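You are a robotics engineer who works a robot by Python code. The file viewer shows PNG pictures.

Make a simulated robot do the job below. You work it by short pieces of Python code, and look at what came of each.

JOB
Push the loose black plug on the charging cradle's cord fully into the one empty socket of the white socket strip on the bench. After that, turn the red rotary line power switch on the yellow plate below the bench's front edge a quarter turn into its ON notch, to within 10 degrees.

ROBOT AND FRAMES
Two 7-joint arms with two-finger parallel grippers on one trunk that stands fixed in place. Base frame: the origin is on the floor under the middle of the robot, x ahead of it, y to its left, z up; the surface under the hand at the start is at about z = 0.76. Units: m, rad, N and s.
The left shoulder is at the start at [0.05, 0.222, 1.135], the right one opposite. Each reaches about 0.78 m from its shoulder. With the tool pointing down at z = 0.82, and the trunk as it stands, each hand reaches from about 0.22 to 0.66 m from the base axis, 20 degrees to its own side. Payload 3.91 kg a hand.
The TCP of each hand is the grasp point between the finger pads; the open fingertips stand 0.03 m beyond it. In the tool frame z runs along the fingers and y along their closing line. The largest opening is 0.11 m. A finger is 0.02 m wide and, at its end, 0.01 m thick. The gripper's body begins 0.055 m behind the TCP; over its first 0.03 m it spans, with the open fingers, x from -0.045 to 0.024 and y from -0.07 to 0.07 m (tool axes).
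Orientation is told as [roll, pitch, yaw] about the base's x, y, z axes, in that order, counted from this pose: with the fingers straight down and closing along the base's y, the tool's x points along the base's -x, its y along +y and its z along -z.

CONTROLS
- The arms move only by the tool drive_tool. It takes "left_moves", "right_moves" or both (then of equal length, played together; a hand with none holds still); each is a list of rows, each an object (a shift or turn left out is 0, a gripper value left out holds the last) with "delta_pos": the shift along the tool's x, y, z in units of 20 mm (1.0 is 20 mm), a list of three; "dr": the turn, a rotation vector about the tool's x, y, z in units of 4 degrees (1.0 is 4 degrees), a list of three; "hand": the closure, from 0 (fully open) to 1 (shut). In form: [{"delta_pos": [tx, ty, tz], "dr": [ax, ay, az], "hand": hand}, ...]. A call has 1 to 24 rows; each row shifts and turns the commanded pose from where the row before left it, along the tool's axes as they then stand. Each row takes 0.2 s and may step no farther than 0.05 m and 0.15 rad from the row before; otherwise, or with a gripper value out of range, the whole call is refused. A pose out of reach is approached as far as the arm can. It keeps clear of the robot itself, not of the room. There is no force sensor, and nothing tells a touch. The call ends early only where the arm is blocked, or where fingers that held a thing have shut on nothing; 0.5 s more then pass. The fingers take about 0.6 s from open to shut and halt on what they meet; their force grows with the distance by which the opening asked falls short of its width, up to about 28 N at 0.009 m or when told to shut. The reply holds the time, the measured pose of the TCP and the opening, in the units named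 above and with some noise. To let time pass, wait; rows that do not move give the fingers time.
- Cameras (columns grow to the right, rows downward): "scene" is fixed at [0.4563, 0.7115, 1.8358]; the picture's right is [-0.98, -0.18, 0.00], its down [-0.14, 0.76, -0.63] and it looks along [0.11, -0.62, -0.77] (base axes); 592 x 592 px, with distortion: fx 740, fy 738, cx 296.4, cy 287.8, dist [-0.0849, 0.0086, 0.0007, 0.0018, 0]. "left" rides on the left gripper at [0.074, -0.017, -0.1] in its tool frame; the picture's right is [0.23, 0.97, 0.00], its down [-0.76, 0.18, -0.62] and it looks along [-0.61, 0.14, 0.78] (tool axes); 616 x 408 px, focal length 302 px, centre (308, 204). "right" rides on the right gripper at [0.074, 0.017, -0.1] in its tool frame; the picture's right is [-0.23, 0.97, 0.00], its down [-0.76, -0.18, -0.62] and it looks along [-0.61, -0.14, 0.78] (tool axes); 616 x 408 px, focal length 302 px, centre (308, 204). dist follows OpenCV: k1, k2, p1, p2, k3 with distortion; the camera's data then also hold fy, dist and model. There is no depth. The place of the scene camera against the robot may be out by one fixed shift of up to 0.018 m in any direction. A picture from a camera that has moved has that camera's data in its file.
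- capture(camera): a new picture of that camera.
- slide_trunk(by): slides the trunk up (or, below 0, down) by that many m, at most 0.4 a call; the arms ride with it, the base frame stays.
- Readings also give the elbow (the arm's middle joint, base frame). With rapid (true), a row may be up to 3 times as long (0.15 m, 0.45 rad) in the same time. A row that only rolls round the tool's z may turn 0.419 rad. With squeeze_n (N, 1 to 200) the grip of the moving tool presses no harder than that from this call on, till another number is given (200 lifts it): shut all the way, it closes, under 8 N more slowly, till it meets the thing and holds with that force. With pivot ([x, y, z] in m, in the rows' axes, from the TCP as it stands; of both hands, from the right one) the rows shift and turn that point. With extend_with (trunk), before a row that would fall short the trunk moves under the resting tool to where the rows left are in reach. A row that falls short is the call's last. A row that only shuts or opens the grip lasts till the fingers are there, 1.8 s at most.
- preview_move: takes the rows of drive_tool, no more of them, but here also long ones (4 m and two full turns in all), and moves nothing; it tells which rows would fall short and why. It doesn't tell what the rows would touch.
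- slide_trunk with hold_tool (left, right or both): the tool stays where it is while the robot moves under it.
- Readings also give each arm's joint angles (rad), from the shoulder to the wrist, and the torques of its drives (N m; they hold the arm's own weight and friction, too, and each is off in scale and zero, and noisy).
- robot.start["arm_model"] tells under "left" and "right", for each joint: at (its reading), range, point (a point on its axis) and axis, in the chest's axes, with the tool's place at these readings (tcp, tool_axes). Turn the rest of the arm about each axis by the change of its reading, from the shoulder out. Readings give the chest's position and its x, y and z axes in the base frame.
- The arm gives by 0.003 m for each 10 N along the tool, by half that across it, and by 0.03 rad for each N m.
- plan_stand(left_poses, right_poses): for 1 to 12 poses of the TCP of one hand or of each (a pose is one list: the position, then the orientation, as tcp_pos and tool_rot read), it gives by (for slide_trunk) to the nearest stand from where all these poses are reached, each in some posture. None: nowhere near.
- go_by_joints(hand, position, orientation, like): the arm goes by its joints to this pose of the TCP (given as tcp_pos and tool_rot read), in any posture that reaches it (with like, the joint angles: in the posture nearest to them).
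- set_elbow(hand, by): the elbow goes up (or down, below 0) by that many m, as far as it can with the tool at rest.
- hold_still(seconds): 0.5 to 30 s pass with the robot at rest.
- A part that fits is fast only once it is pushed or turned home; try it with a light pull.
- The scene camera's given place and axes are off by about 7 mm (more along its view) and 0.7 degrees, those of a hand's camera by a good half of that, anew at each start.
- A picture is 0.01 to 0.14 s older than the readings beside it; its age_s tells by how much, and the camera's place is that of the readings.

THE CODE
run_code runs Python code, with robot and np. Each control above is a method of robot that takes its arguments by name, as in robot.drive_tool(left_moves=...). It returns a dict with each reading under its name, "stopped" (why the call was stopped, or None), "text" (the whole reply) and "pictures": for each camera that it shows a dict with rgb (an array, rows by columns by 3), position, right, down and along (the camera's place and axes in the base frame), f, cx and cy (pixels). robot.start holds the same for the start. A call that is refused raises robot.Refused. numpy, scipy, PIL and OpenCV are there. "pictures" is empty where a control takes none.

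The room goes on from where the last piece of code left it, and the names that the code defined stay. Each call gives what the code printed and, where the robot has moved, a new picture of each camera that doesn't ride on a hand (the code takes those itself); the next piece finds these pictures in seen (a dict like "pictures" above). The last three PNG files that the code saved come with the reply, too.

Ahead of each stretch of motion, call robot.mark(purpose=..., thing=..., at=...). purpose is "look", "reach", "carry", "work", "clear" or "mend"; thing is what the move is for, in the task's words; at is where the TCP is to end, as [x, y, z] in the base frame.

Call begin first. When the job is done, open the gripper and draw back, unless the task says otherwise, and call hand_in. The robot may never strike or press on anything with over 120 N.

Request:
begin()

```text
The code runs in /workdir/runs/start0.
time_s: 0.0
left_tcp_pos: [0.3664, 0.1681, 1.102]
left_tool_rot: [-0.001, -0.001, 0.0]
left_gripper_width: 0.1101
left_joint angles: [2.278, 0.784, -1.868, 1.967, 2.103, -1.593, 1.114]
left_joint torques: [9.38, -2.7, 5.74, -2.13, -0.14, 0.13, -0.07]
left_elbow: [0.2249, 0.4185, 1.2747]
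right_tcp_pos: [0.468, -0.2095, 1.0818]
right_tool_rot: [0.0, 0.0, 0.001]
right_gripper_width: 0.1102
right_joint angles: [1.829, 0.74, -1.485, 1.576, -1.374, 1.827, -2.272]
right_joint torques: [7.4, -0.14, 5.55, -1.17, 0.14, -0.14, 0.12]
right_elbow: [0.2769, -0.4056, 1.1942]
trunk travel left (down, up): [-0.377, 0.106]
chest position: [0.0005, -0.0003, 1.134]
chest axes: [[1.0, -0.0002, 0.0], [0.0002, 1.0, 0.0], [0.0, 0.0, 1.0]]
at 0 s; pictures: scene
```

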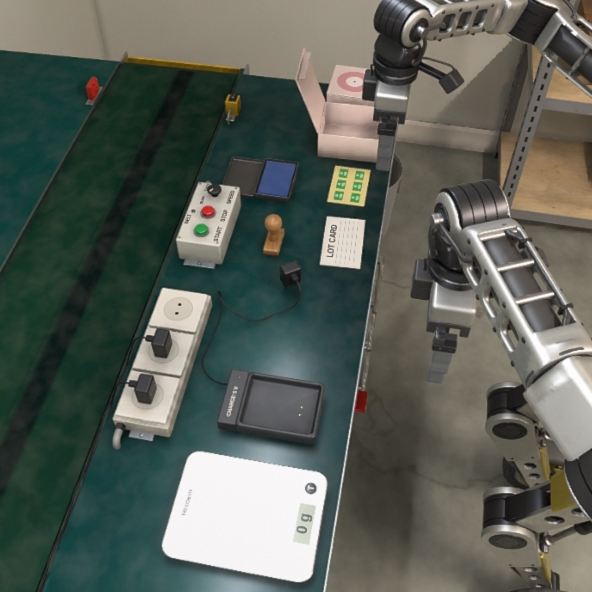

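```python
from PIL import Image
import cv2, json
print({k:v for k,v in robot.start.items() if k not in ('pictures','text')})
P={}
for c in ['scene','left','right']:
    r=robot.capture(camera=c)
    P[c]=r['pictures'][c]
    print(c,{k:v for k,v in P[c].items() if k!='rgb'})
Image.fromarray(P['scene']['rgb']).resize((1480,1480),Image.LANCZOS).save('s.png')
Image.fromarray(P['left']['rgb']).resize((1232,816),Image.LANCZOS).save('l.png')
Image.fromarray(P['right']['rgb']).resize((1232,816),Image.LANCZOS).save('r.png')
```

```text
{'stopped': None, 'time_s': 0.0, 'left_tcp_pos': [0.3664, 0.1681, 1.102], 'left_tool_rot': [-0.001, -0.001, 0.0], 'left_gripper_width': 0.1101, 'left_joint angles': [2.278, 0.784, -1.868, 1.967, 2.103, -1.593, 1.114], 'left_joint torques': [9.38, -2.7, 5.74, -2.13, -0.14, 0.13, -0.07], 'left_elbow': [0.2249, 0.4185, 1.2747], 'right_tcp_pos': [0.468, -0.2095, 1.0818], 'right_tool_rot': [0.0, 0.0, 0.001], 'right_gripper_width': 0.1102, 'right_joint angles': [1.829, 0.74, -1.485, 1.576, -1.374, 1.827, -2.272], 'right_joint torques': [7.4, -0.14, 5.55, -1.17, 0.14, -0.14, 0.12], 'right_elbow': [0.2769, -0.4056, 1.1942], 'trunk travel left (down, up)': [-0.377, 0.106], 'chest position': [0.0005, -0.0003, 1.134], 'chest axes': [[1.0, -0.0002, 0.0], [0.0002, 1.0, 0.0], [0.0, 0.0, 1.0]], 'arm_model': {'left': {'at': [2.27748, 0.78435, -1.86733, 1.96681, 2.1033, -1.59296, 1.11352], 'range': [[-1.15192, 2.96706], [-0.40143, 2.56563], [-2.56563, 2.56563], [0.03491, 2.51327], [-2.86234, 2.86234], [-2.00713, 2.00713], [-3.00197, 3.00197]], 'point': [[0.05, 0.1578, 0.0], [0.05, 0.2222, 0.0], [0.0981, 0.2853, 0.041], [0.2243, 0.4189, 0.1411], [0.2803, 0.3441, 0.1533], [0.3667, 0.1684, 0.1577], [0.3668, 0.1684, 0.1027]], 'axis': [[0.0, -1.0, 0.0], [-0.6494, 0.0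, 0.7605], [-0.5383, -0.7064, -0.4596], [0.464, 0.2069, -0.8613], [-0.4414, 0.897, -0.0223], [-0.8973, -0.4415, 0.0], [-0.0001, 0.0001, 1.0]], 'slides': [False, False, False, False, False, False, False], 'tcp': [0.3668, 0.1684, -0.0323], 'tool_axes': [[-1.0, -0.0001, -0.0001], [-0.0001, 1.0, -0.0001], [0.0001, -0.0001, -1.0]]}, 'right': {'at': [1.82841, 0.74089, -1.48493, 1.57673, -1.37323, 1.82666, -2.27207], 'range': [[-1.15192, 2.96706], [-0.40143, 2.56563], [-2.56563, 2.56563], [0.03491, 2.51327], [-2.86234, 2.86234], [-2.00713, 2.00713], [-3.00197, 3.00197]], 'point': [[0.05, -0.1578, 0.0], [0.05, -0.2222, 0.0], [0.1137, -0.2825, 0.0168], [0.2749, -0.4084, 0.061], [0.3468, -0.3537, 0.0881], [0.469, -0.2089, 0.1377], [0.469, -0.2089, 0.0827]], 'axis': [[0.0, -1.0, 0.0], [0.2547, 0.0, -0.967], [0.7135, -0.6749, 0.188], [-0.3098, -0.0633, 0.9487], [0.6242, 0.7391, 0.2532], [-0.7641, 0.6451, 0.0004], [-0.0002, 0.0004, -1.0]], 'slides': [False, False, False, False, False, False, False], 'tcp': [0.469, -0.2089, -0.0523], 'tool_axes': [[-1.0, 0.0, 0.0002], [0.0, 1.0, 0.0004], [-0.0002, 0.0004, -1.0]]}}}
scene {'position': array([0.4563, 0.7115, 1.8358]), 'right': array([-0.9835, -0.181 ,  0.    ]), 'down': array([-0.1402,  0.7617, -0.6326]), 'along': array([ 0.1145, -0.6221, -0.7745]), 'f': 740.0, 'cx': 296.4, 'cy': 287.8, 'fy': 738.0, 'dist': array([-0.0849,  0.0086,  0.0007,  0.0018,  0.    ]), 'model': 'radial', 'age_s': 0.094}
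left {'position': array([0.2944, 0.1526, 1.2028]), 'right': array([-2.276e-01,  9.738e-01,  4.000e-04]), 'down': array([0.7608, 0.1776, 0.6242]), 'along': array([ 0.6078,  0.1423, -0.7812]), 'f': 301.5, 'cx': 308.0, 'cy': 204.0, 'age_s': 0.04}
right {'position': array([ 0.3956, -0.1923,  1.1824]), 'right': array([2.277e-01, 9.737e-01, 8.000e-04]), 'down': array([ 0.7615, -0.1786,  0.6231]), 'along': array([ 0.6068, -0.1413, -0.7821]), 'f': 301.5, 'cx': 308.0, 'cy': 204.0, 'age_s': 0.036}
at 0 s; pictures: s.png, l.png, r.png
```

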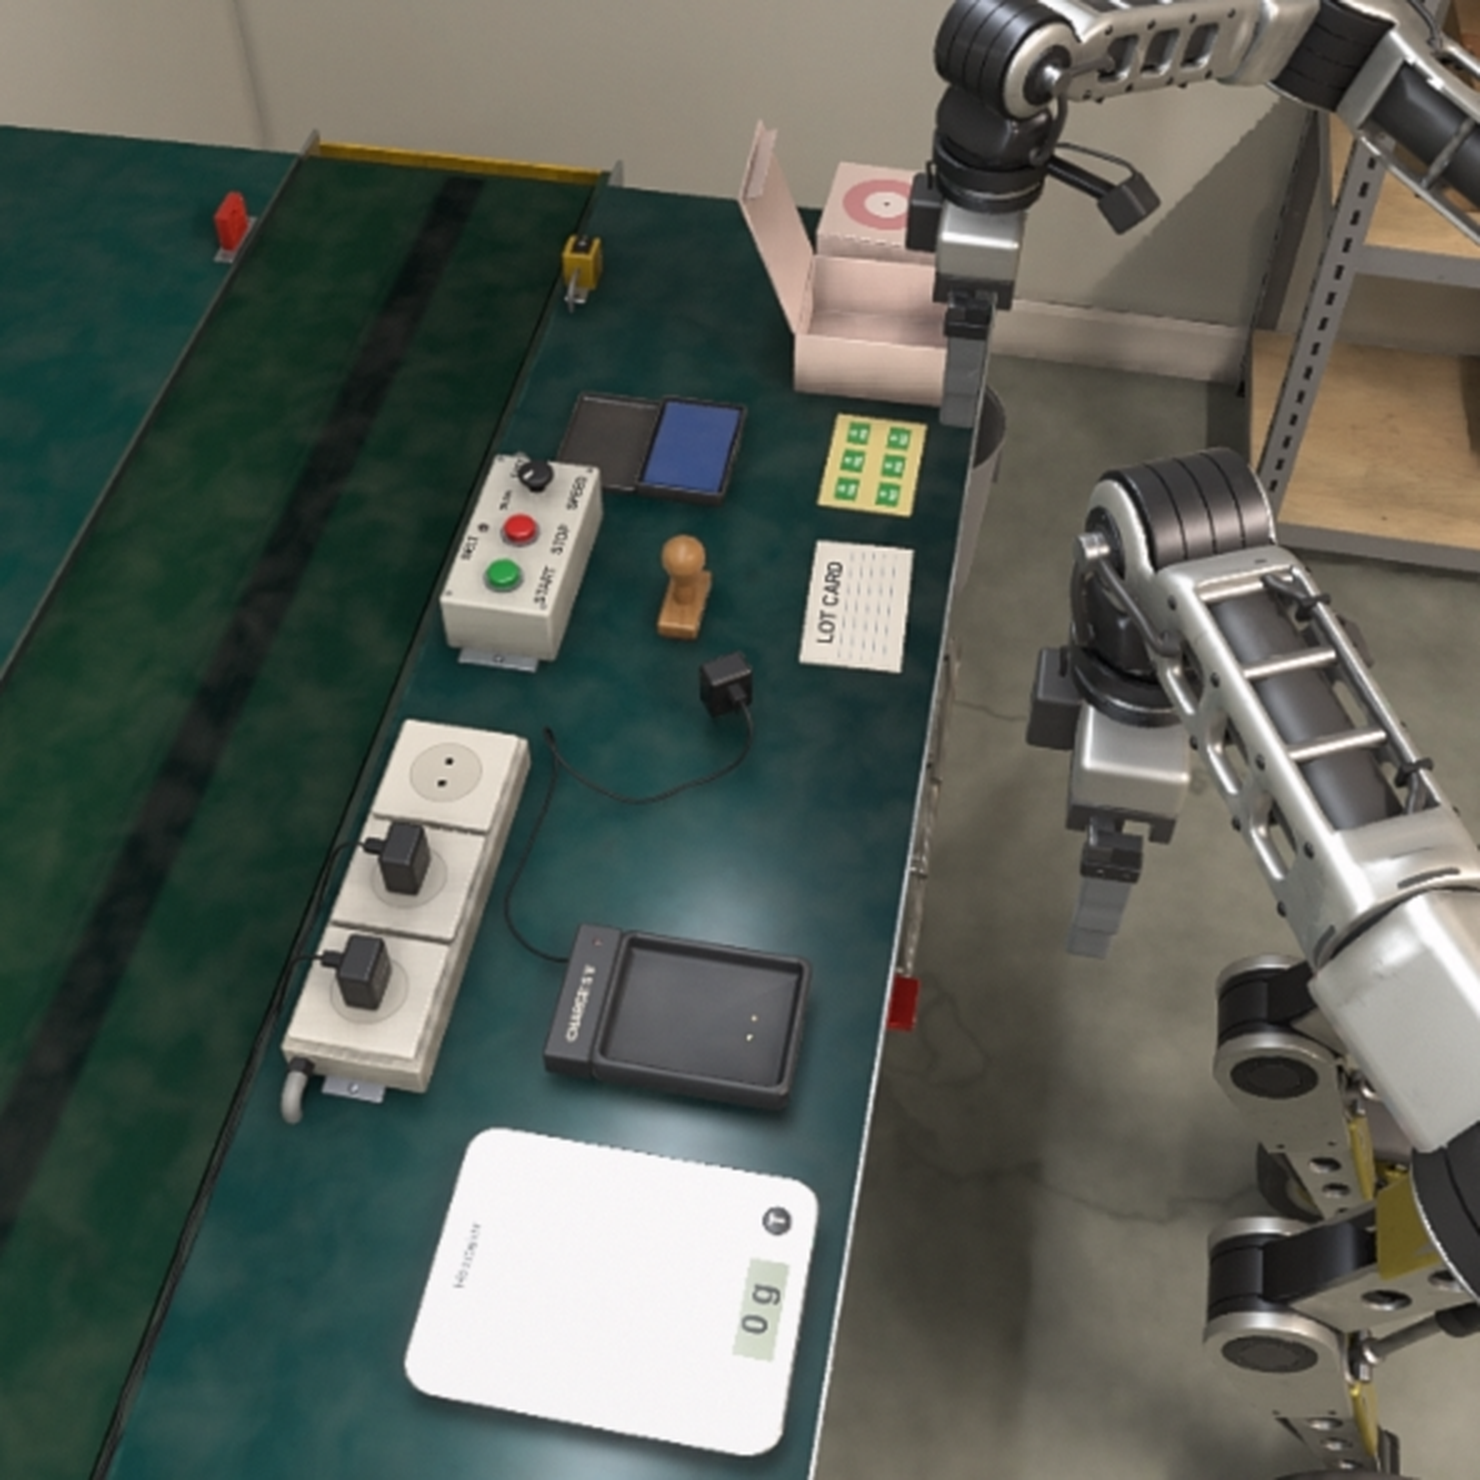

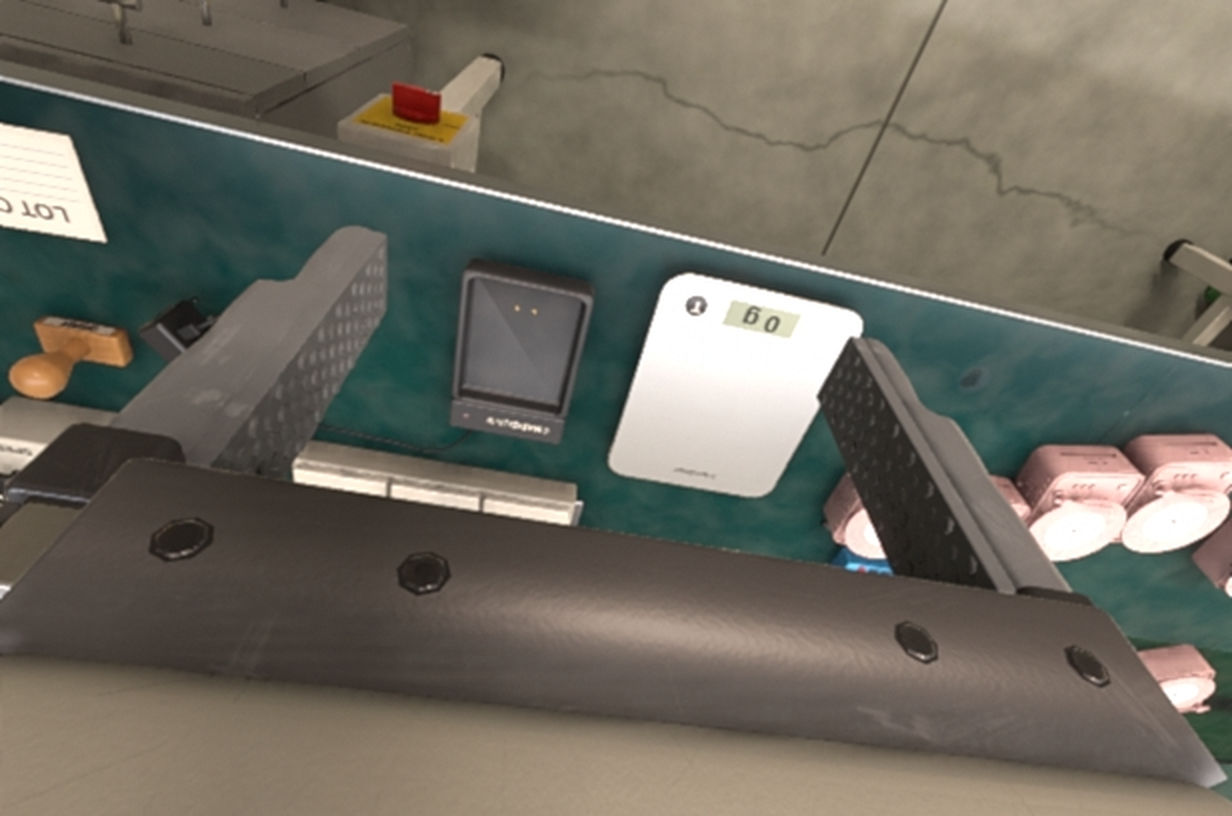

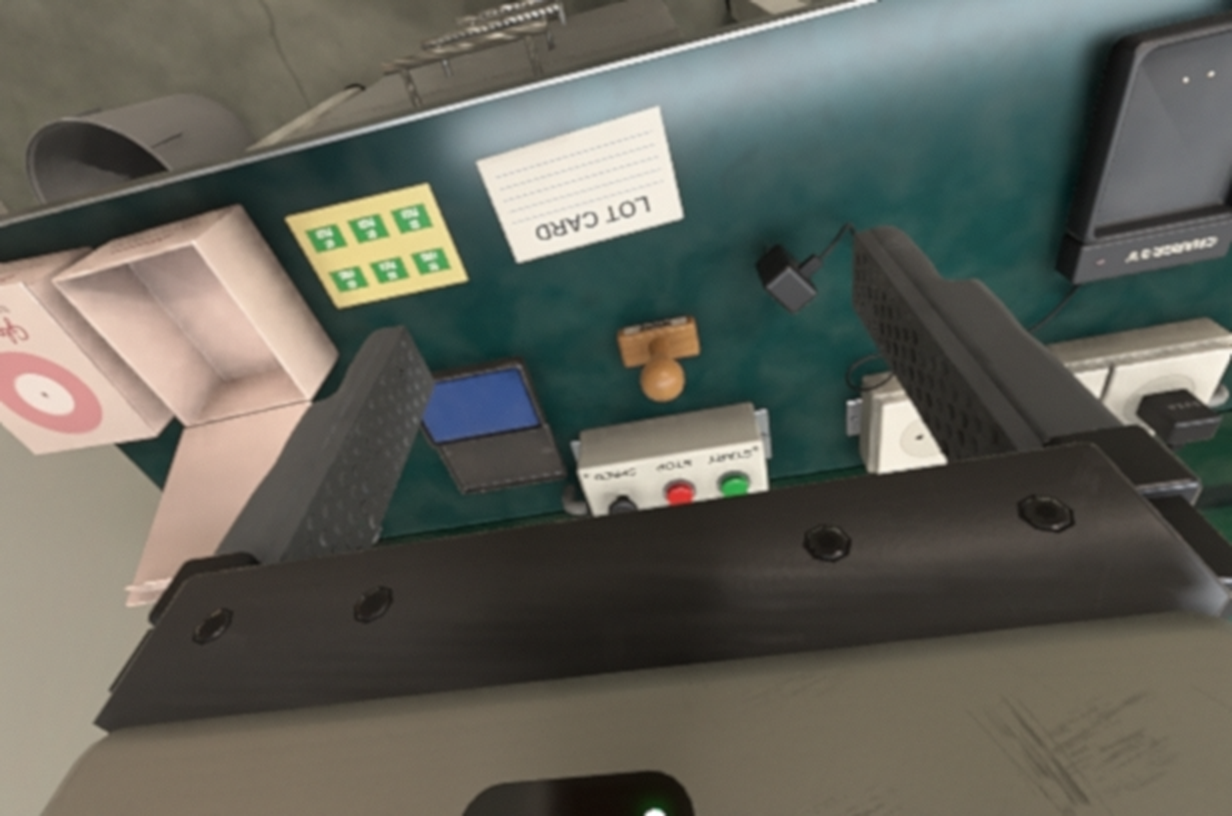

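```python
from scipy.spatial.transform import Rotation as Ro
from scipy.optimize import least_squares
def Kd(p):
    K=np.array([[p['f'],0,p['cx']],[0,p.get('fy',p['f']),p['cy']],[0,0,1.]])
    return K,np.array(p.get('dist',np.zeros(5)),float)
def Rc(p): return np.array([p['right'],p['down'],p['along']],float)
def ray(p,u,v):
    K,d=Kd(p)
    x=cv2.undistortPoints(np.array([[[u,v]]],float),K,d)[0,0]
    r=Rc(p).T@np.array([x[0],x[1],1.]); return np.array(p['position'],float),r/np.linalg.norm(r)
def onz(p,u,v,z):
    o,r=ray(p,u,v); return o+r*(z-o[2])/r[2]
def proj(p,X):
    X=np.atleast_2d(np.array(X,float)); K,d=Kd(p)
    c=(X-p['position'])@Rc(p).T
    return cv2.projectPoints(c,np.zeros(3),np.zeros(3),K,d)[0][:,0]
def tri(obs):
    A=np.zeros((3,3));b=np.zeros(3)
    for p,u,v in obs:
        o,r=ray(p,u,v); M=np.eye(3)-np.outer(r,r);A+=M;b+=M@o
    X=np.linalg.solve(A,b)
    return X,[np.round(proj(p,X)[0]-[u,v],1) for p,u,v in obs]
def crop(p,x0,y0,x1,y1,s,name,gam=1.0,grid=10):
    rgb=p['rgb'] if isinstance(p,dict) else p
    im=np.clip(rgb[y0:y1,x0:x1],0,255).astype(np.float32)/255
    im=cv2.resize(im,None,fx=s,fy=s,interpolation=cv2.INTER_CUBIC)
    im=(np.clip(im,0,1)**gam*255).astype(np.uint8).copy()
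    if grid:
        for x in range((x0//grid+1)*grid,x1,grid):
            X=int((x-x0+.5)*s); cv2.line(im,(X,0),(X,8),(255,255,0),1); cv2.putText(im,str(x),(X-12,20),0,0.4,(255,255,0),1)
        for y in range((y0//grid+1)*grid,y1,grid):
            Y=int((y-y0+.5)*s); cv2.line(im,(0,Y),(8,Y),(255,255,0),1); cv2.putText(im,str(y),(10,Y+4),0,0.4,(255,255,0),1)
    if name: Image.fromarray(im).save(name)
    return im
def avg(c,n=8):
    ps=[robot.capture(camera=c)['pictures'][c] for i in range(n)]
    p=dict(ps[-1]); p['rgb']=np.mean([q['rgb'].astype(float) for q in ps],0)
    for k in ['position','right','down','along']: p[k]=np.mean([q[k] for q in ps],0)
    return p
P0={c:avg(c) for c in ['scene','left','right']}
crop(P0['scene'],260,245,330,315,14,'a.png',0.55)
crop(P0['right'],365,100,440,170,14,'b.png',0.55)
crop(P0['left'],150,20,260,100,10,'c.png',0.8)
print(robot.capture(camera='scene')['time_s'] if 'time_s' in robot.capture(camera='scene') else robot.capture(camera='scene').keys())
```

```text
dict_keys(['stopped', 'text', 'taken', 'pictures'])
at 0 s; pictures: a.png, b.png, c.png
```

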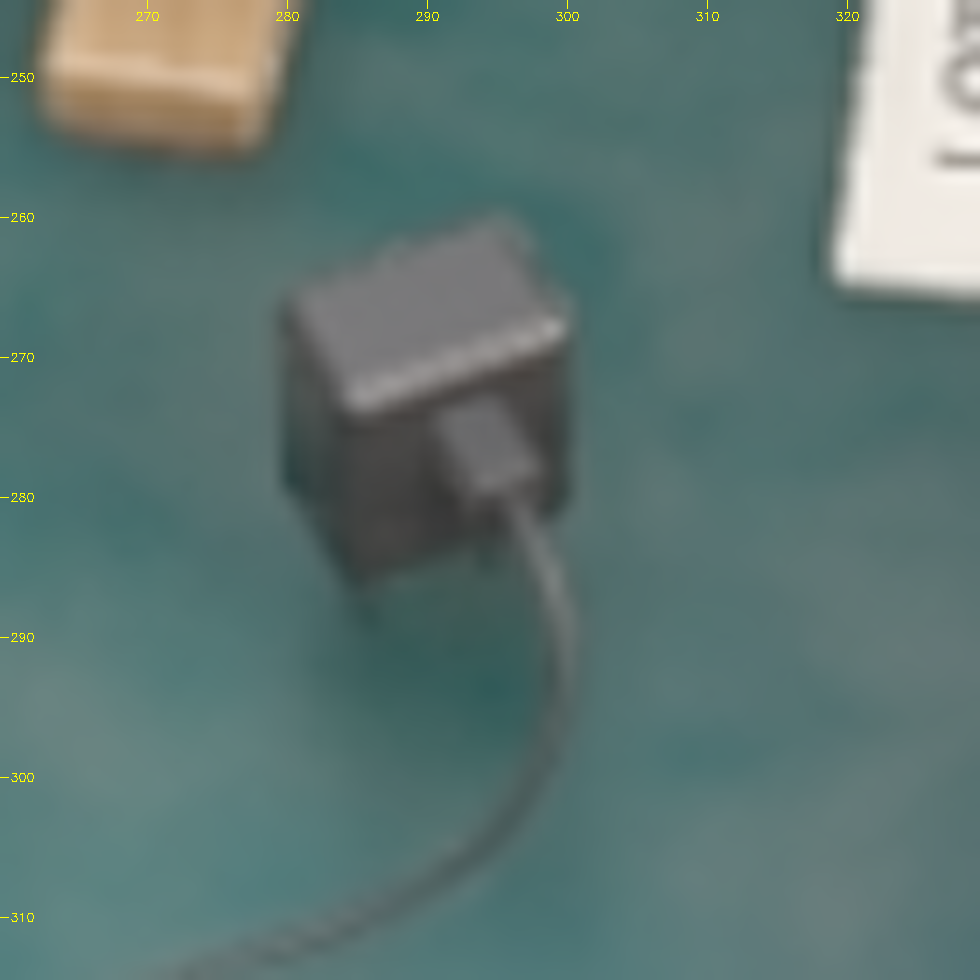

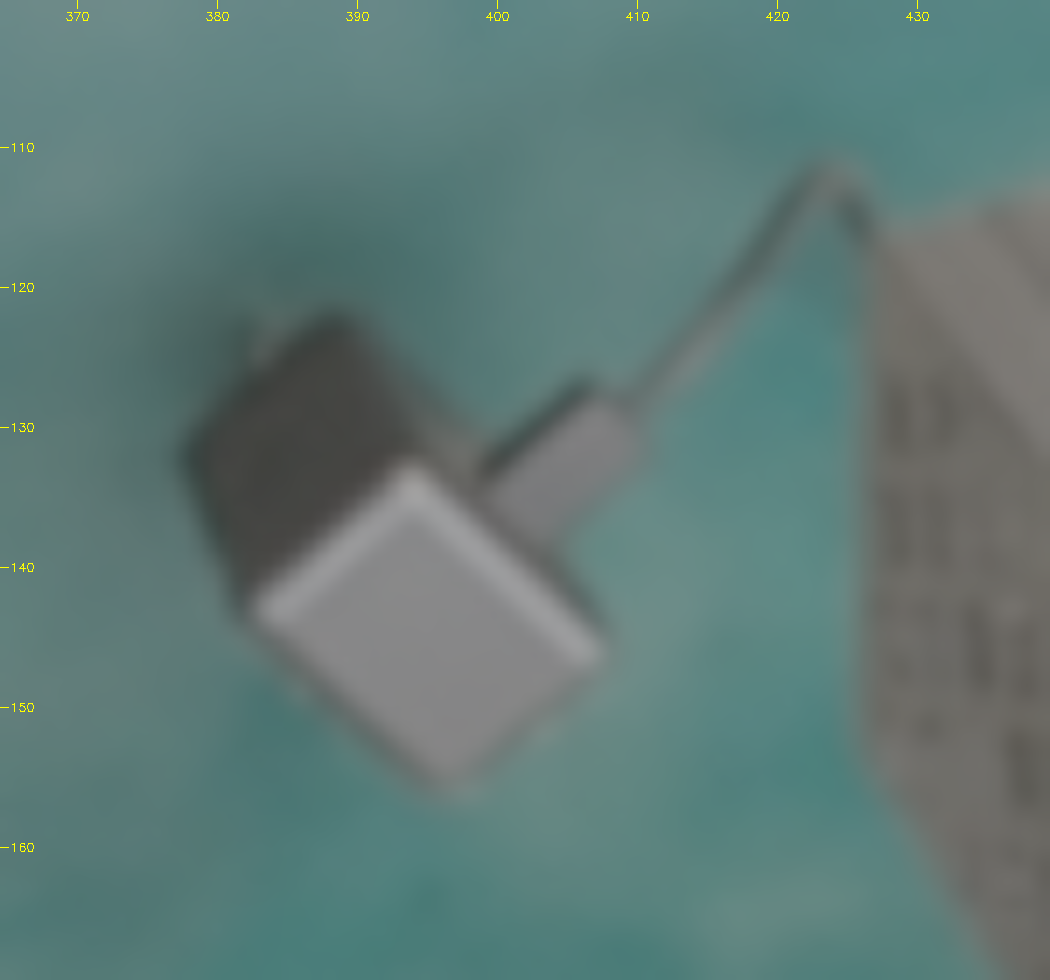

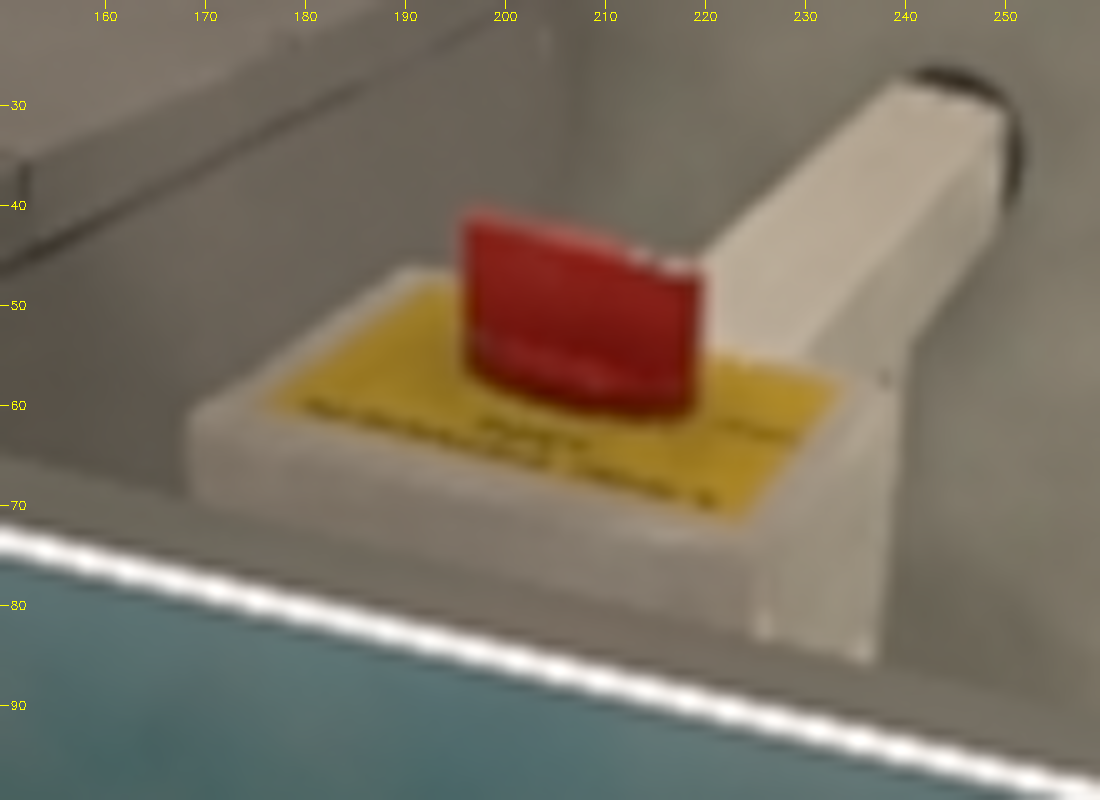

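```python
S,L,R=P0['scene'],P0['left'],P0['right']
crop(S,105,275,225,445,7,'a.png',1.0)
crop(R,415,150,616,250,6,'b.png',0.8,20)
crop(L,55,135,125,195,14,'c.png',0.55)
# plug top corners
for s,r in [((279.5,265.5),(396.5,156.5)),((295.5,259.5),(381.5,143)),((300.3,267.5),(394,132.3)),((284.7,273.7),(408.5,146))]:
    print(tri([(S,*s),(R,*r)]))
print('card')
for s,r in [((320,265),(341.5,109)),((360,268.5),(330,53)),((365,219),(238,80.5)),((328.5,216),(258,131))]:
    print(tri([(S,*s),(R,*r)]))
```

```text
(array([ 0.63045358, -0.12776672,  0.83438742]), [array([6. , 5.4]), array([-2.2, 10.7])])
(array([ 0.60459132, -0.14577794,  0.83651474]), [array([6.1, 5.1]), array([-2. , 11.1])])
(array([ 0.59277858, -0.12913857,  0.83692114]), [array([6.2, 4.8]), array([-2. , 11.2])])
(array([ 0.61784828, -0.11149416,  0.8343502 ]), [array([6.1, 5.1]), array([-2.2, 10.7])])
card
(array([ 0.56654475, -0.18630125,  0.78703886]), [array([5.3, 3.7]), array([-1. ,  9.2])])
(array([ 0.49208392, -0.18751786,  0.79497738]), [array([5.3, 2.4]), array([-0., 10.])])
(array([ 0.49624469, -0.30303079,  0.80663529]), [array([5.9, 3.3]), array([ 0.7, 11.5])])
(array([ 0.56917546, -0.30645617,  0.79456755]), [array([5.2, 4.5]), array([-1.1,  9.8])])
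at 0 s; pictures: a.png, b.png, c.png
```

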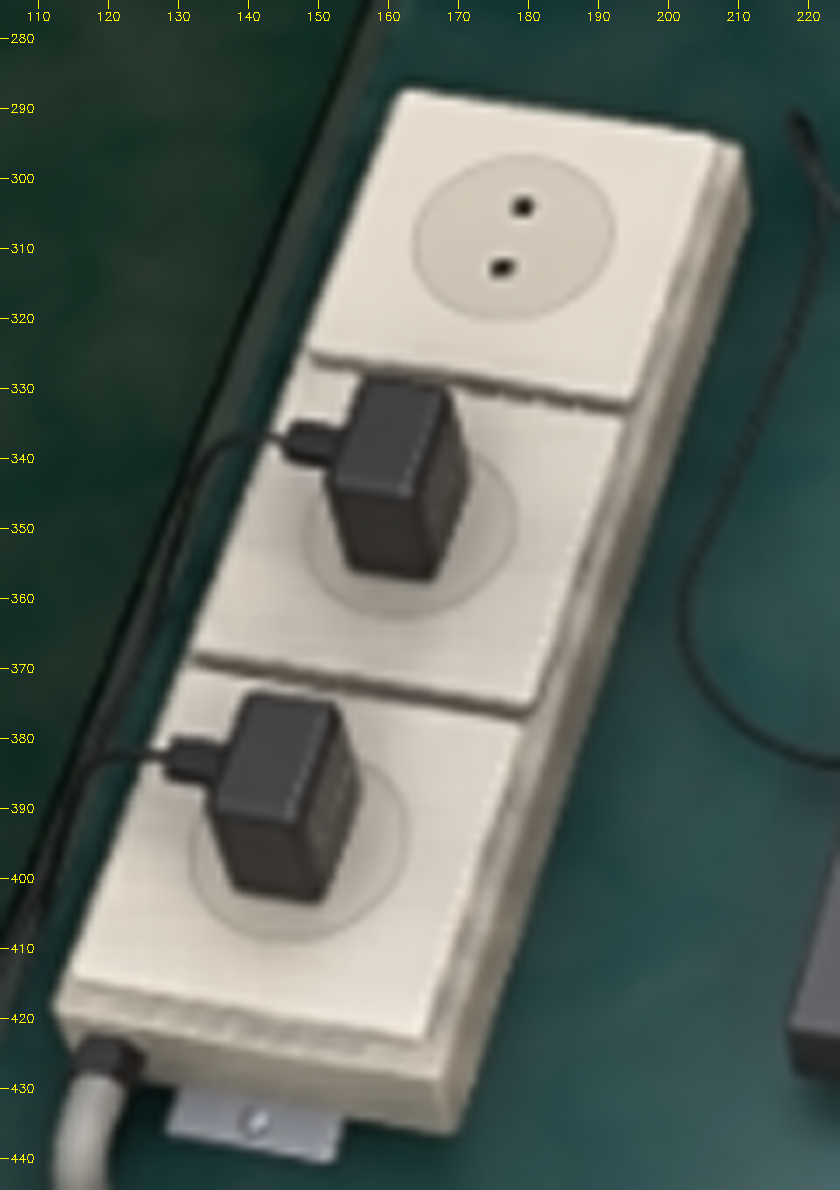

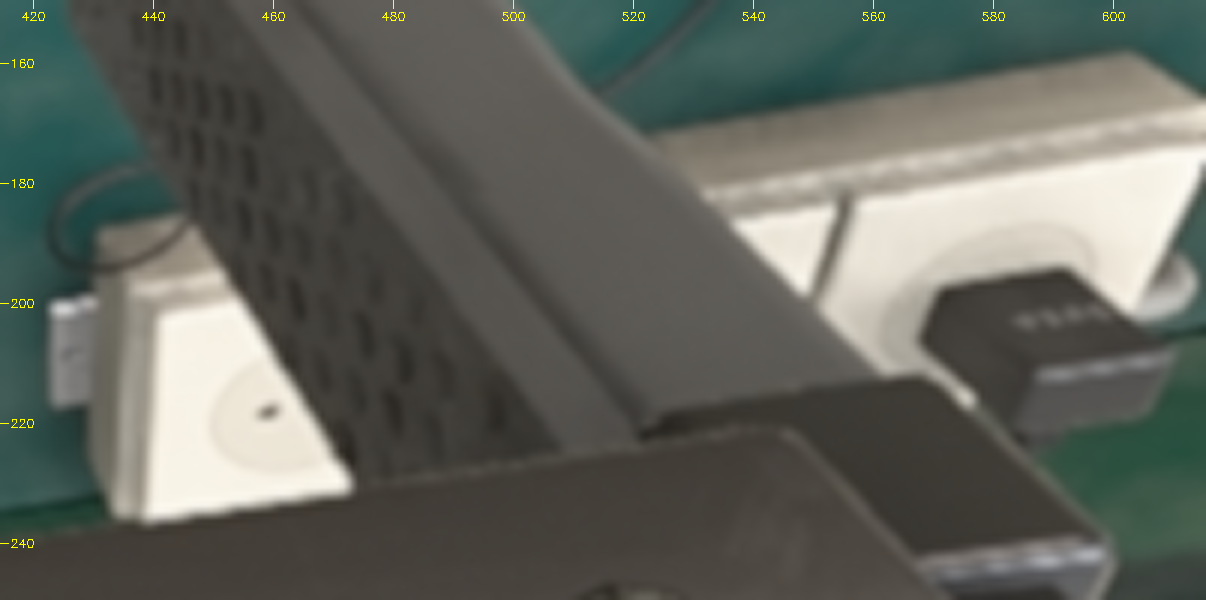

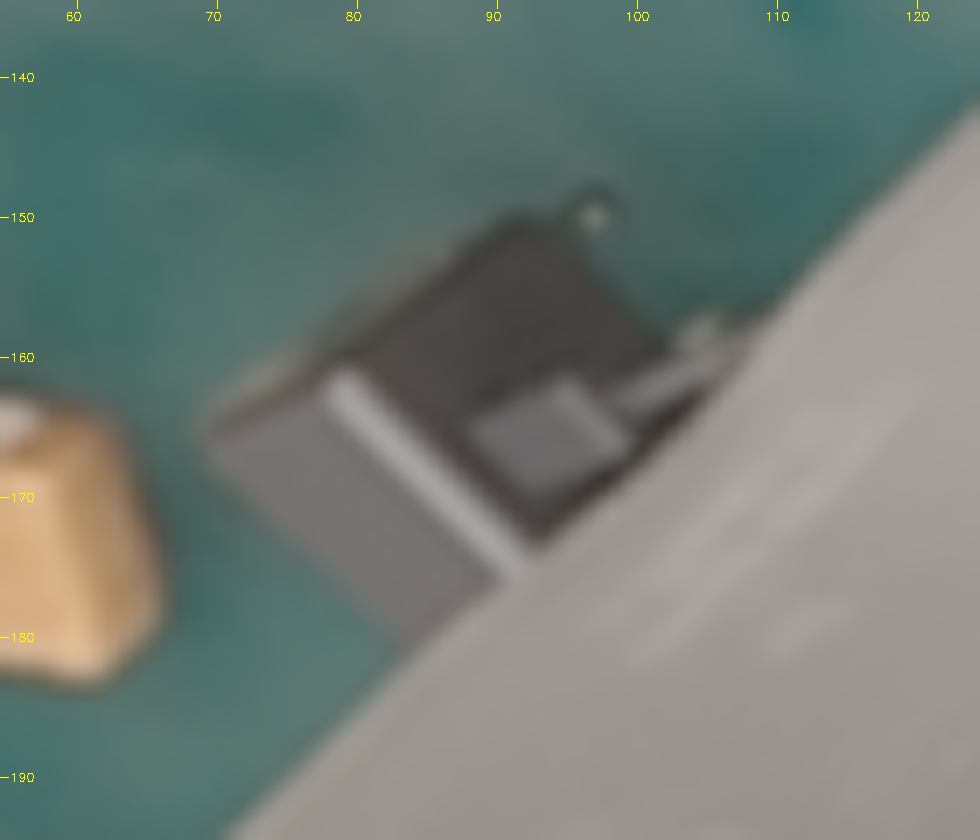

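```python
def tiles(items,name,h=12,s=12,cols=5,gam=0.8):
    T=[]
    for lab,p,u,v in items:
        x0=int(round(u))-h;y0=int(round(v))-h
        pad=np.pad(p['rgb'],((40,40),(40,40),(0,0)))
        im=np.clip(pad[y0+40:y0+40+2*h+1,x0+40:x0+40+2*h+1],0,255).astype(np.float32)/255
        im=cv2.resize(im,None,fx=s,fy=s,interpolation=cv2.INTER_CUBIC)
        im=(np.clip(im,0,1)**gam*255).astype(np.uint8).copy()
        X=int((u-x0+.5)*s);Y=int((v-y0+.5)*s)
        cv2.drawMarker(im,(X,Y),(255,0,255),cv2.MARKER_CROSS,14,1)
        cv2.putText(im,f"{lab} {u:.1f},{v:.1f}",(3,14),0,0.5,(255,255,0),1)
        im[:,-1]=0;im[-1]=0
        T.append(im)
    while len(T)%cols: T.append(np.zeros_like(T[0]))
    Image.fromarray(np.vstack([np.hstack(T[i:i+cols]) for i in range(0,len(T),cols)])).save(name)
F={
'c1':dict(S=(319.5,264.7),R=(341.3,108.7),L=(53,120.8)),
'c2':dict(S=(360,268.5),R=(329.7,53),L=(34.5,67.5)),
'c3':dict(S=(365,219),R=(238,80.3)),
'c4':dict(S=(328,216),R=(258,131)),
'p1':dict(S=(301.3,407),R=(592.5,39.5),L=(259,154)),
'p2':dict(S=(299.3,414.5),R=(605.3,36.5),L=(267,155.7)),
'led':dict(S=(239,377),R=(550.3,130.7),L=(232.7,207.5)),
'ball':dict(S=(273.3,221.7),R=(330.8,190),L=(18.5,187.5)),
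'T':dict(S=(310.7,488),L=(347.8,152.5)),
'grn':dict(S=(201.3,229.3),R=(367.3,242.3)),
'red':dict(S=(207.7,210.5),R=(339.7,246.5)),
'h1':dict(S=(179.3,304),R=(459.3,218.1)),
'y1':dict(S=(327,202.5),R=(234,140)),
'y2':dict(S=(363.7,205.7),R=(214,91.3)),
'y3':dict(S=(370.5,169),R=(142.5,108)),
'y4':dict(S=(335.5,165.5),R=(168.5,154)),
'd1':dict(S=(300.5,503),L=(361.3,161.7)),
'd2':dict(S=(315.7,505),L=(366,149.7)),
'd3':dict(S=(309,544.5),L=(399.7,157.3)),
'd4':dict(S=(292.7,542),L=(395,169)),
}
cam={'S':S,'L':L,'R':R}
for c in 'SLR':
    tiles([(k,cam[c],*f[c]) for k,f in F.items() if c in f],c+'.png')
```

```text
at 0 s; pictures: S.png, L.png, R.png
```

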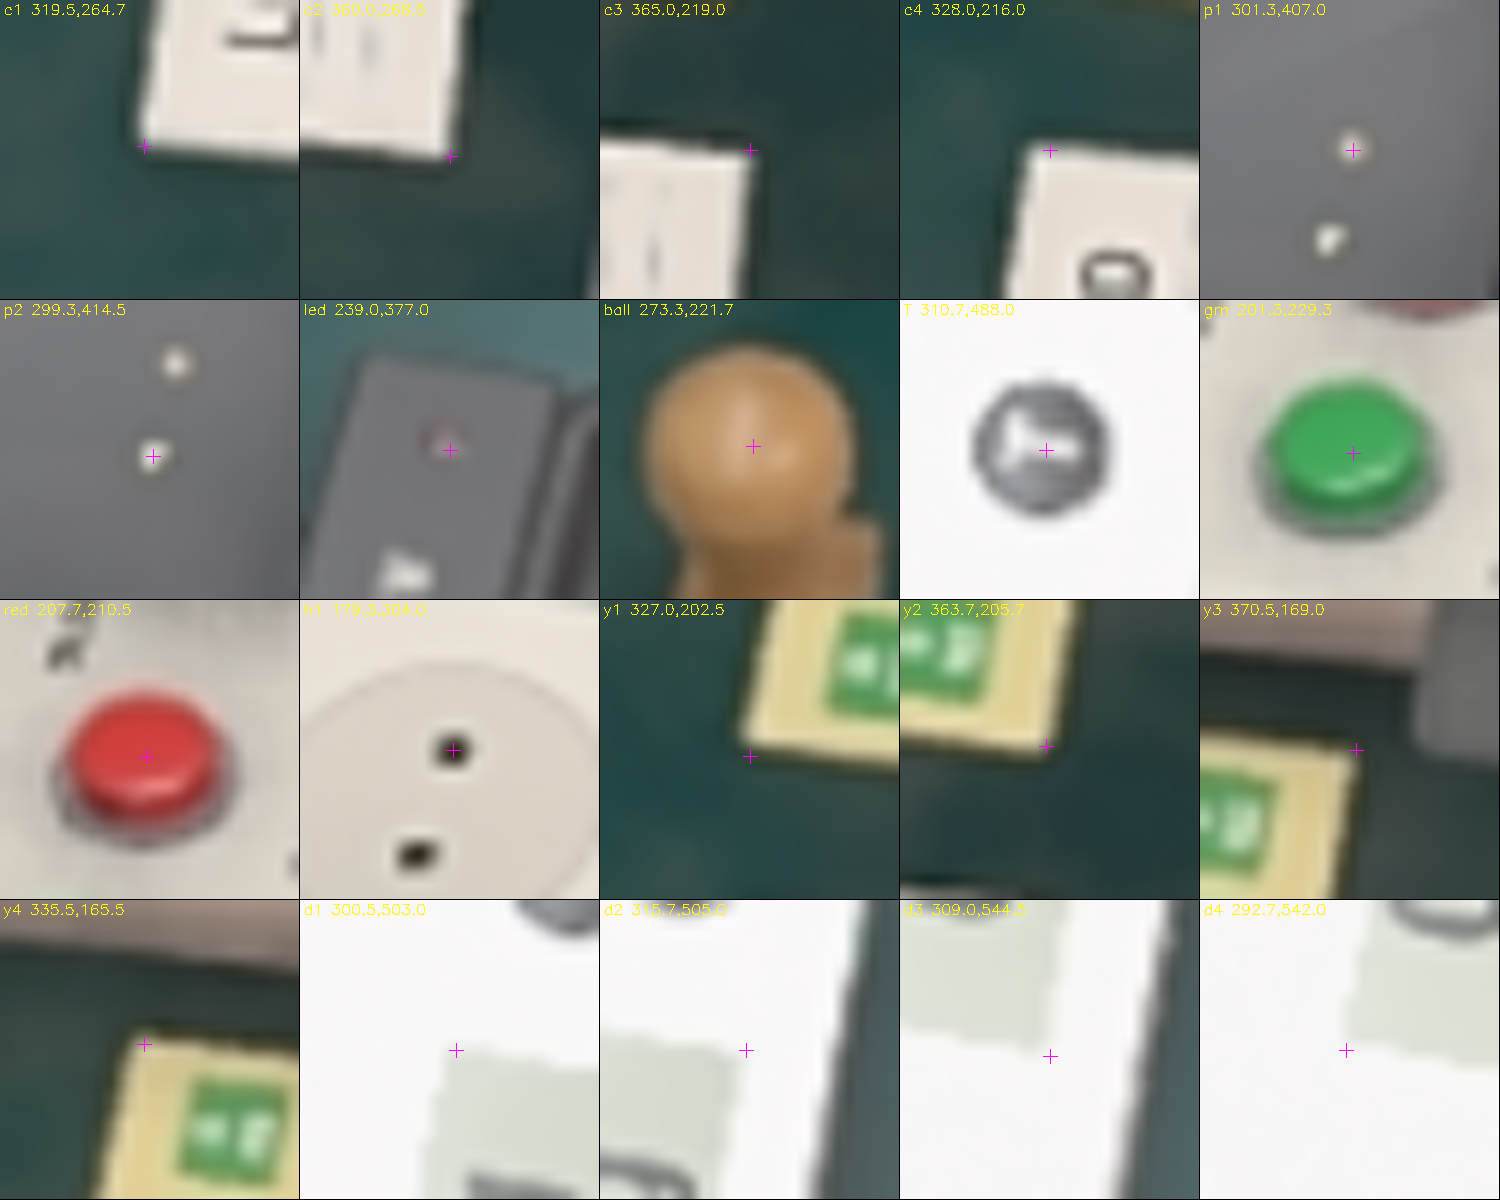

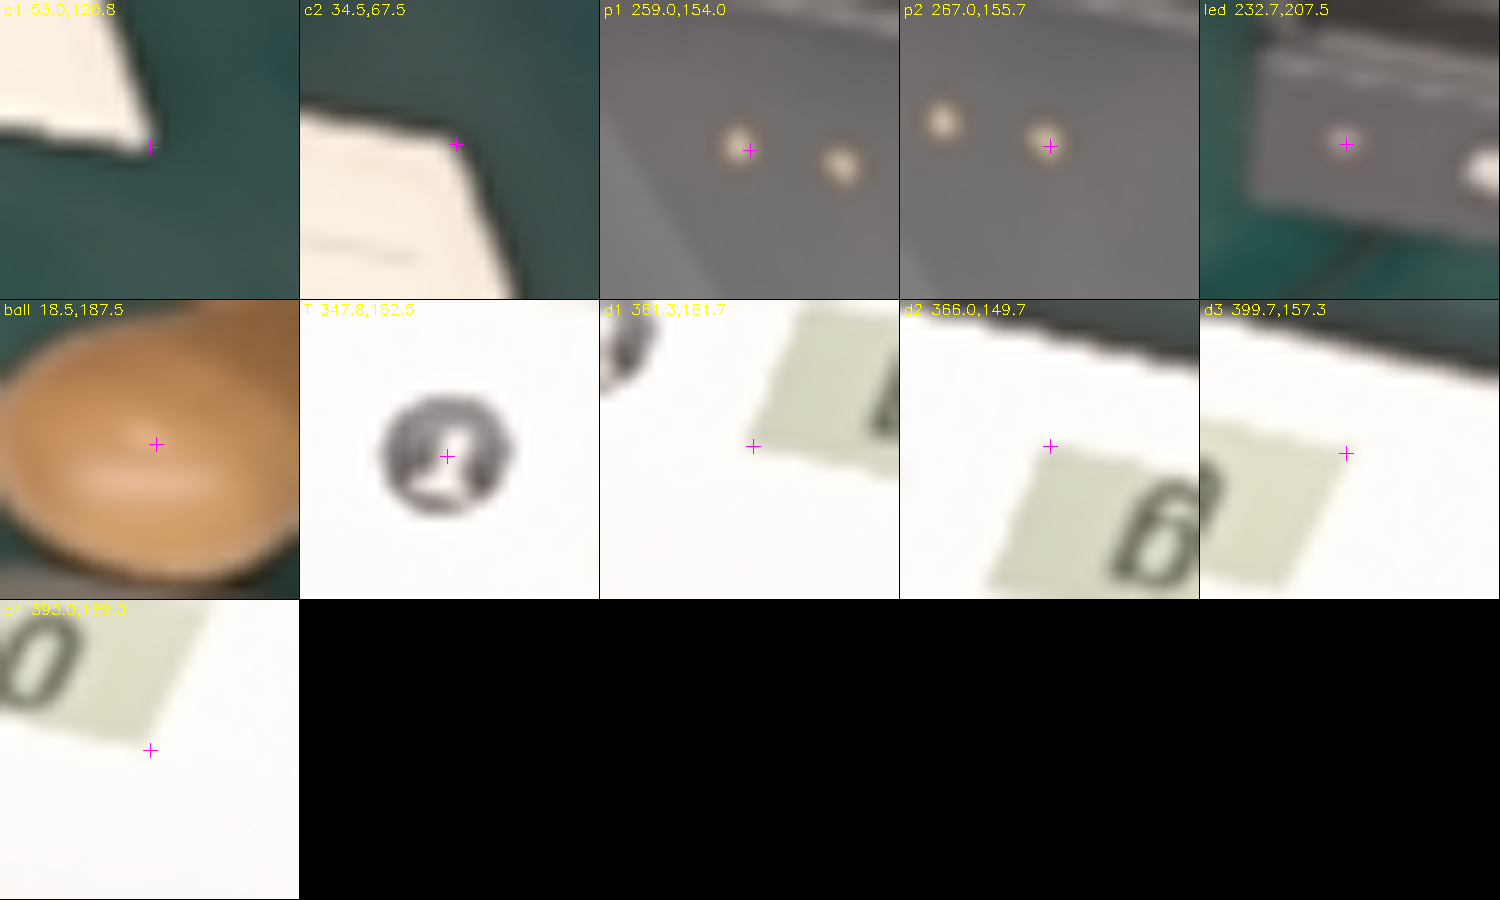

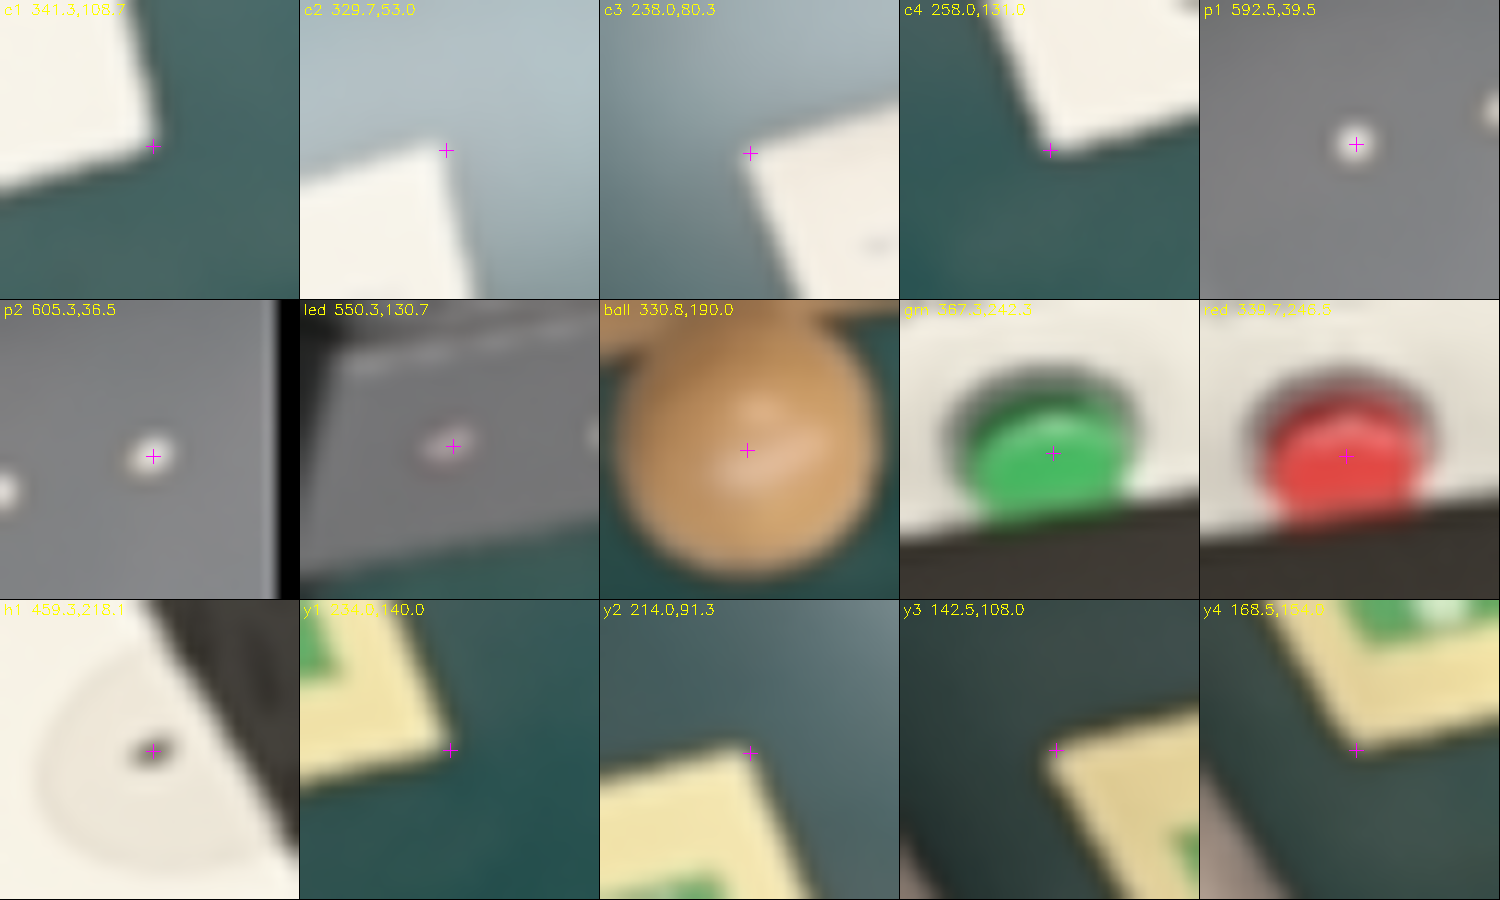

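```python
F={
'c1':dict(S=(319.1,265.0),R=(341.7,109.0),L=(53.5,121.4)),
'c2':dict(S=(359.8,268.5),R=(329.2,52.3),L=(34.4,66.9)),
'c3':dict(S=(365.4,219),R=(237.3,80.2)),
'c4':dict(S=(326.4,215.5),R=(257.7,131.5)),
'p1':dict(S=(301.2,406.8),R=(592.4,39.4),L=(258.2,153.6)),
'p2':dict(S=(299.3,414.4),R=(605.1,36.4),L=(266.6,155.3)),
'led':dict(S=(238.7,376.6),R=(549.9,130.6),L=(232.5,207.2)),
'ball':dict(S=(272.9,221.9),R=(330.7,189.8),L=(18.2,187.8)),
'T':dict(S=(310.3,487.9),L=(347.7,152.4)),
'h1':dict(S=(179.2,304.1),R=(459.2,218.2)),
'y1':dict(S=(326.3,201.8),R=(234.1,140.1)),
'y2':dict(S=(364,206.3),R=(213.9,90.5)),
'y3':dict(S=(370.4,169.2),R=(141.5,108.3)),
'y4':dict(S=(334.7,165.0),R=(168.1,154.4)),
'd1':dict(S=(299.9,502.5),L=(360.7,161.5)),
'd2':dict(S=(315.7,505.2),L=(365.5,149.3)),
'd3':dict(S=(308.3,544.3),L=(399.9,157.2)),
'd4':dict(S=(292.3,541.3),L=(394.5,168.5)),
}
def adj(p,d):
    q=dict(p); Rm=Ro.from_rotvec(d[3:]).as_matrix()@Rc(p)   # rotation in camera frame
    q['position']=np.array(p['position'])+Rc(p).T@d[:3]
    q['right'],q['down'],q['along']=Rm
    return q
names=list(F)
X0=np.array([tri([(cam[c],*uv) for c,uv in F[k].items()])[0] for k in names])
def res(x):
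    D={c:x[6*i:6*i+6] for i,c in enumerate('SLR')}
    C={c:adj(cam[c],D[c]) for c in D}
    X=x[19:].reshape(-1,3); r=[]
    for k,Xk in zip(names,X):
        for c,uv in F[k].items(): r+=list((proj(C[c],Xk)[0]-uv)/0.35)
        if k[0] in 'cy': r.append((Xk[2]-x[18])/0.0005)
    r+=list(D['S'][:3]/0.011)+list(D['S'][3:]/0.008)
    for c in 'LR': r+=list(D[c][:3]/0.003)+list(D[c][3:]/0.005)
    return np.array(r)
sol=least_squares(res,np.r_[np.zeros(18),0.76,X0.ravel()])
x=sol.x; print(sol.cost, np.round(x[:18].reshape(3,6),4), x[18])
cov=np.linalg.inv(sol.jac.T@sol.jac); print(np.round(np.sqrt(np.diag(cov))[:22],4))
for k,Xk in zip(names,x[19:].reshape(-1,3)): print(k,np.round(Xk,4))
C={c:adj(cam[c],x[6*i:6*i+6]) for i,c in enumerate('SLR')}
for s,r in [((279.5,265.5),(396.5,156.5)),((295.5,259.5),(381.5,143)),((300.3,267.5),(394,132.3)),((284.7,273.7),(408.5,146))]:
    print(tri([(C['S'],*s),(C['R'],*r)]))
crop(S,345,370,395,430,14,'a.png',0.7)
```

```text
14.579869317479305 [[ 0.0074  0.0151  0.0043  0.0098 -0.0019 -0.0048]
 [ 0.0005 -0.0001  0.0021 -0.0022 -0.0024 -0.001 ]
 [-0.0014  0.0016 -0.0021  0.0024 -0.0003  0.0006]] 0.7577495381541087
[0.0054 0.0054 0.0084 0.0037 0.0039 0.0039 0.0026 0.0024 0.0022 0.004
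 0.0037 0.0032 0.0027 0.0025 0.0023 0.0043 0.004  0.0031 0.0048 0.0033
 0.0031 0.0048]
c1 [ 0.5678 -0.183   0.7578]
c2 [ 0.4895 -0.1872  0.7576]
c3 [ 0.4952 -0.3161  0.7581]
c4 [ 0.5731 -0.3135  0.7578]
p1 [0.5466 0.1308 0.769 ]
p2 [0.5467 0.1449 0.7689]
led [0.6563 0.1009 0.7831]
ball [ 0.6618 -0.2206  0.8188]
T [0.5084 0.2692 0.776 ]
h1 [ 0.7892 -0.018   0.7955]
y1 [ 0.5788 -0.3536  0.7575]
y2 [ 0.5013 -0.3528  0.7577]
y3 [ 0.5011 -0.4655  0.7577]
y4 [ 0.5781 -0.4662  0.7577]
d1 [0.5196 0.2947 0.7761]
d2 [0.4963 0.2947 0.7766]
d3 [0.4975 0.3541 0.7752]
d4 [0.5203 0.354  0.7749]
(array([ 0.62986142, -0.12085074,  0.81405445]), [array([0. , 0.1]), array([-0. ,  0.1])])
(array([ 0.60408329, -0.13970634,  0.81417861]), [array([0.1, 0.1]), array([-0. ,  0.1])])
(array([ 0.59216286, -0.12240259,  0.81429339]), [array([0.1, 0.1]), array([-0.1,  0.2])])
(array([ 0.61721556, -0.10399023,  0.81367656]), [array([0. , 0.1]), array([-0. ,  0.1])])
at 0 s; pictures: a.png
```

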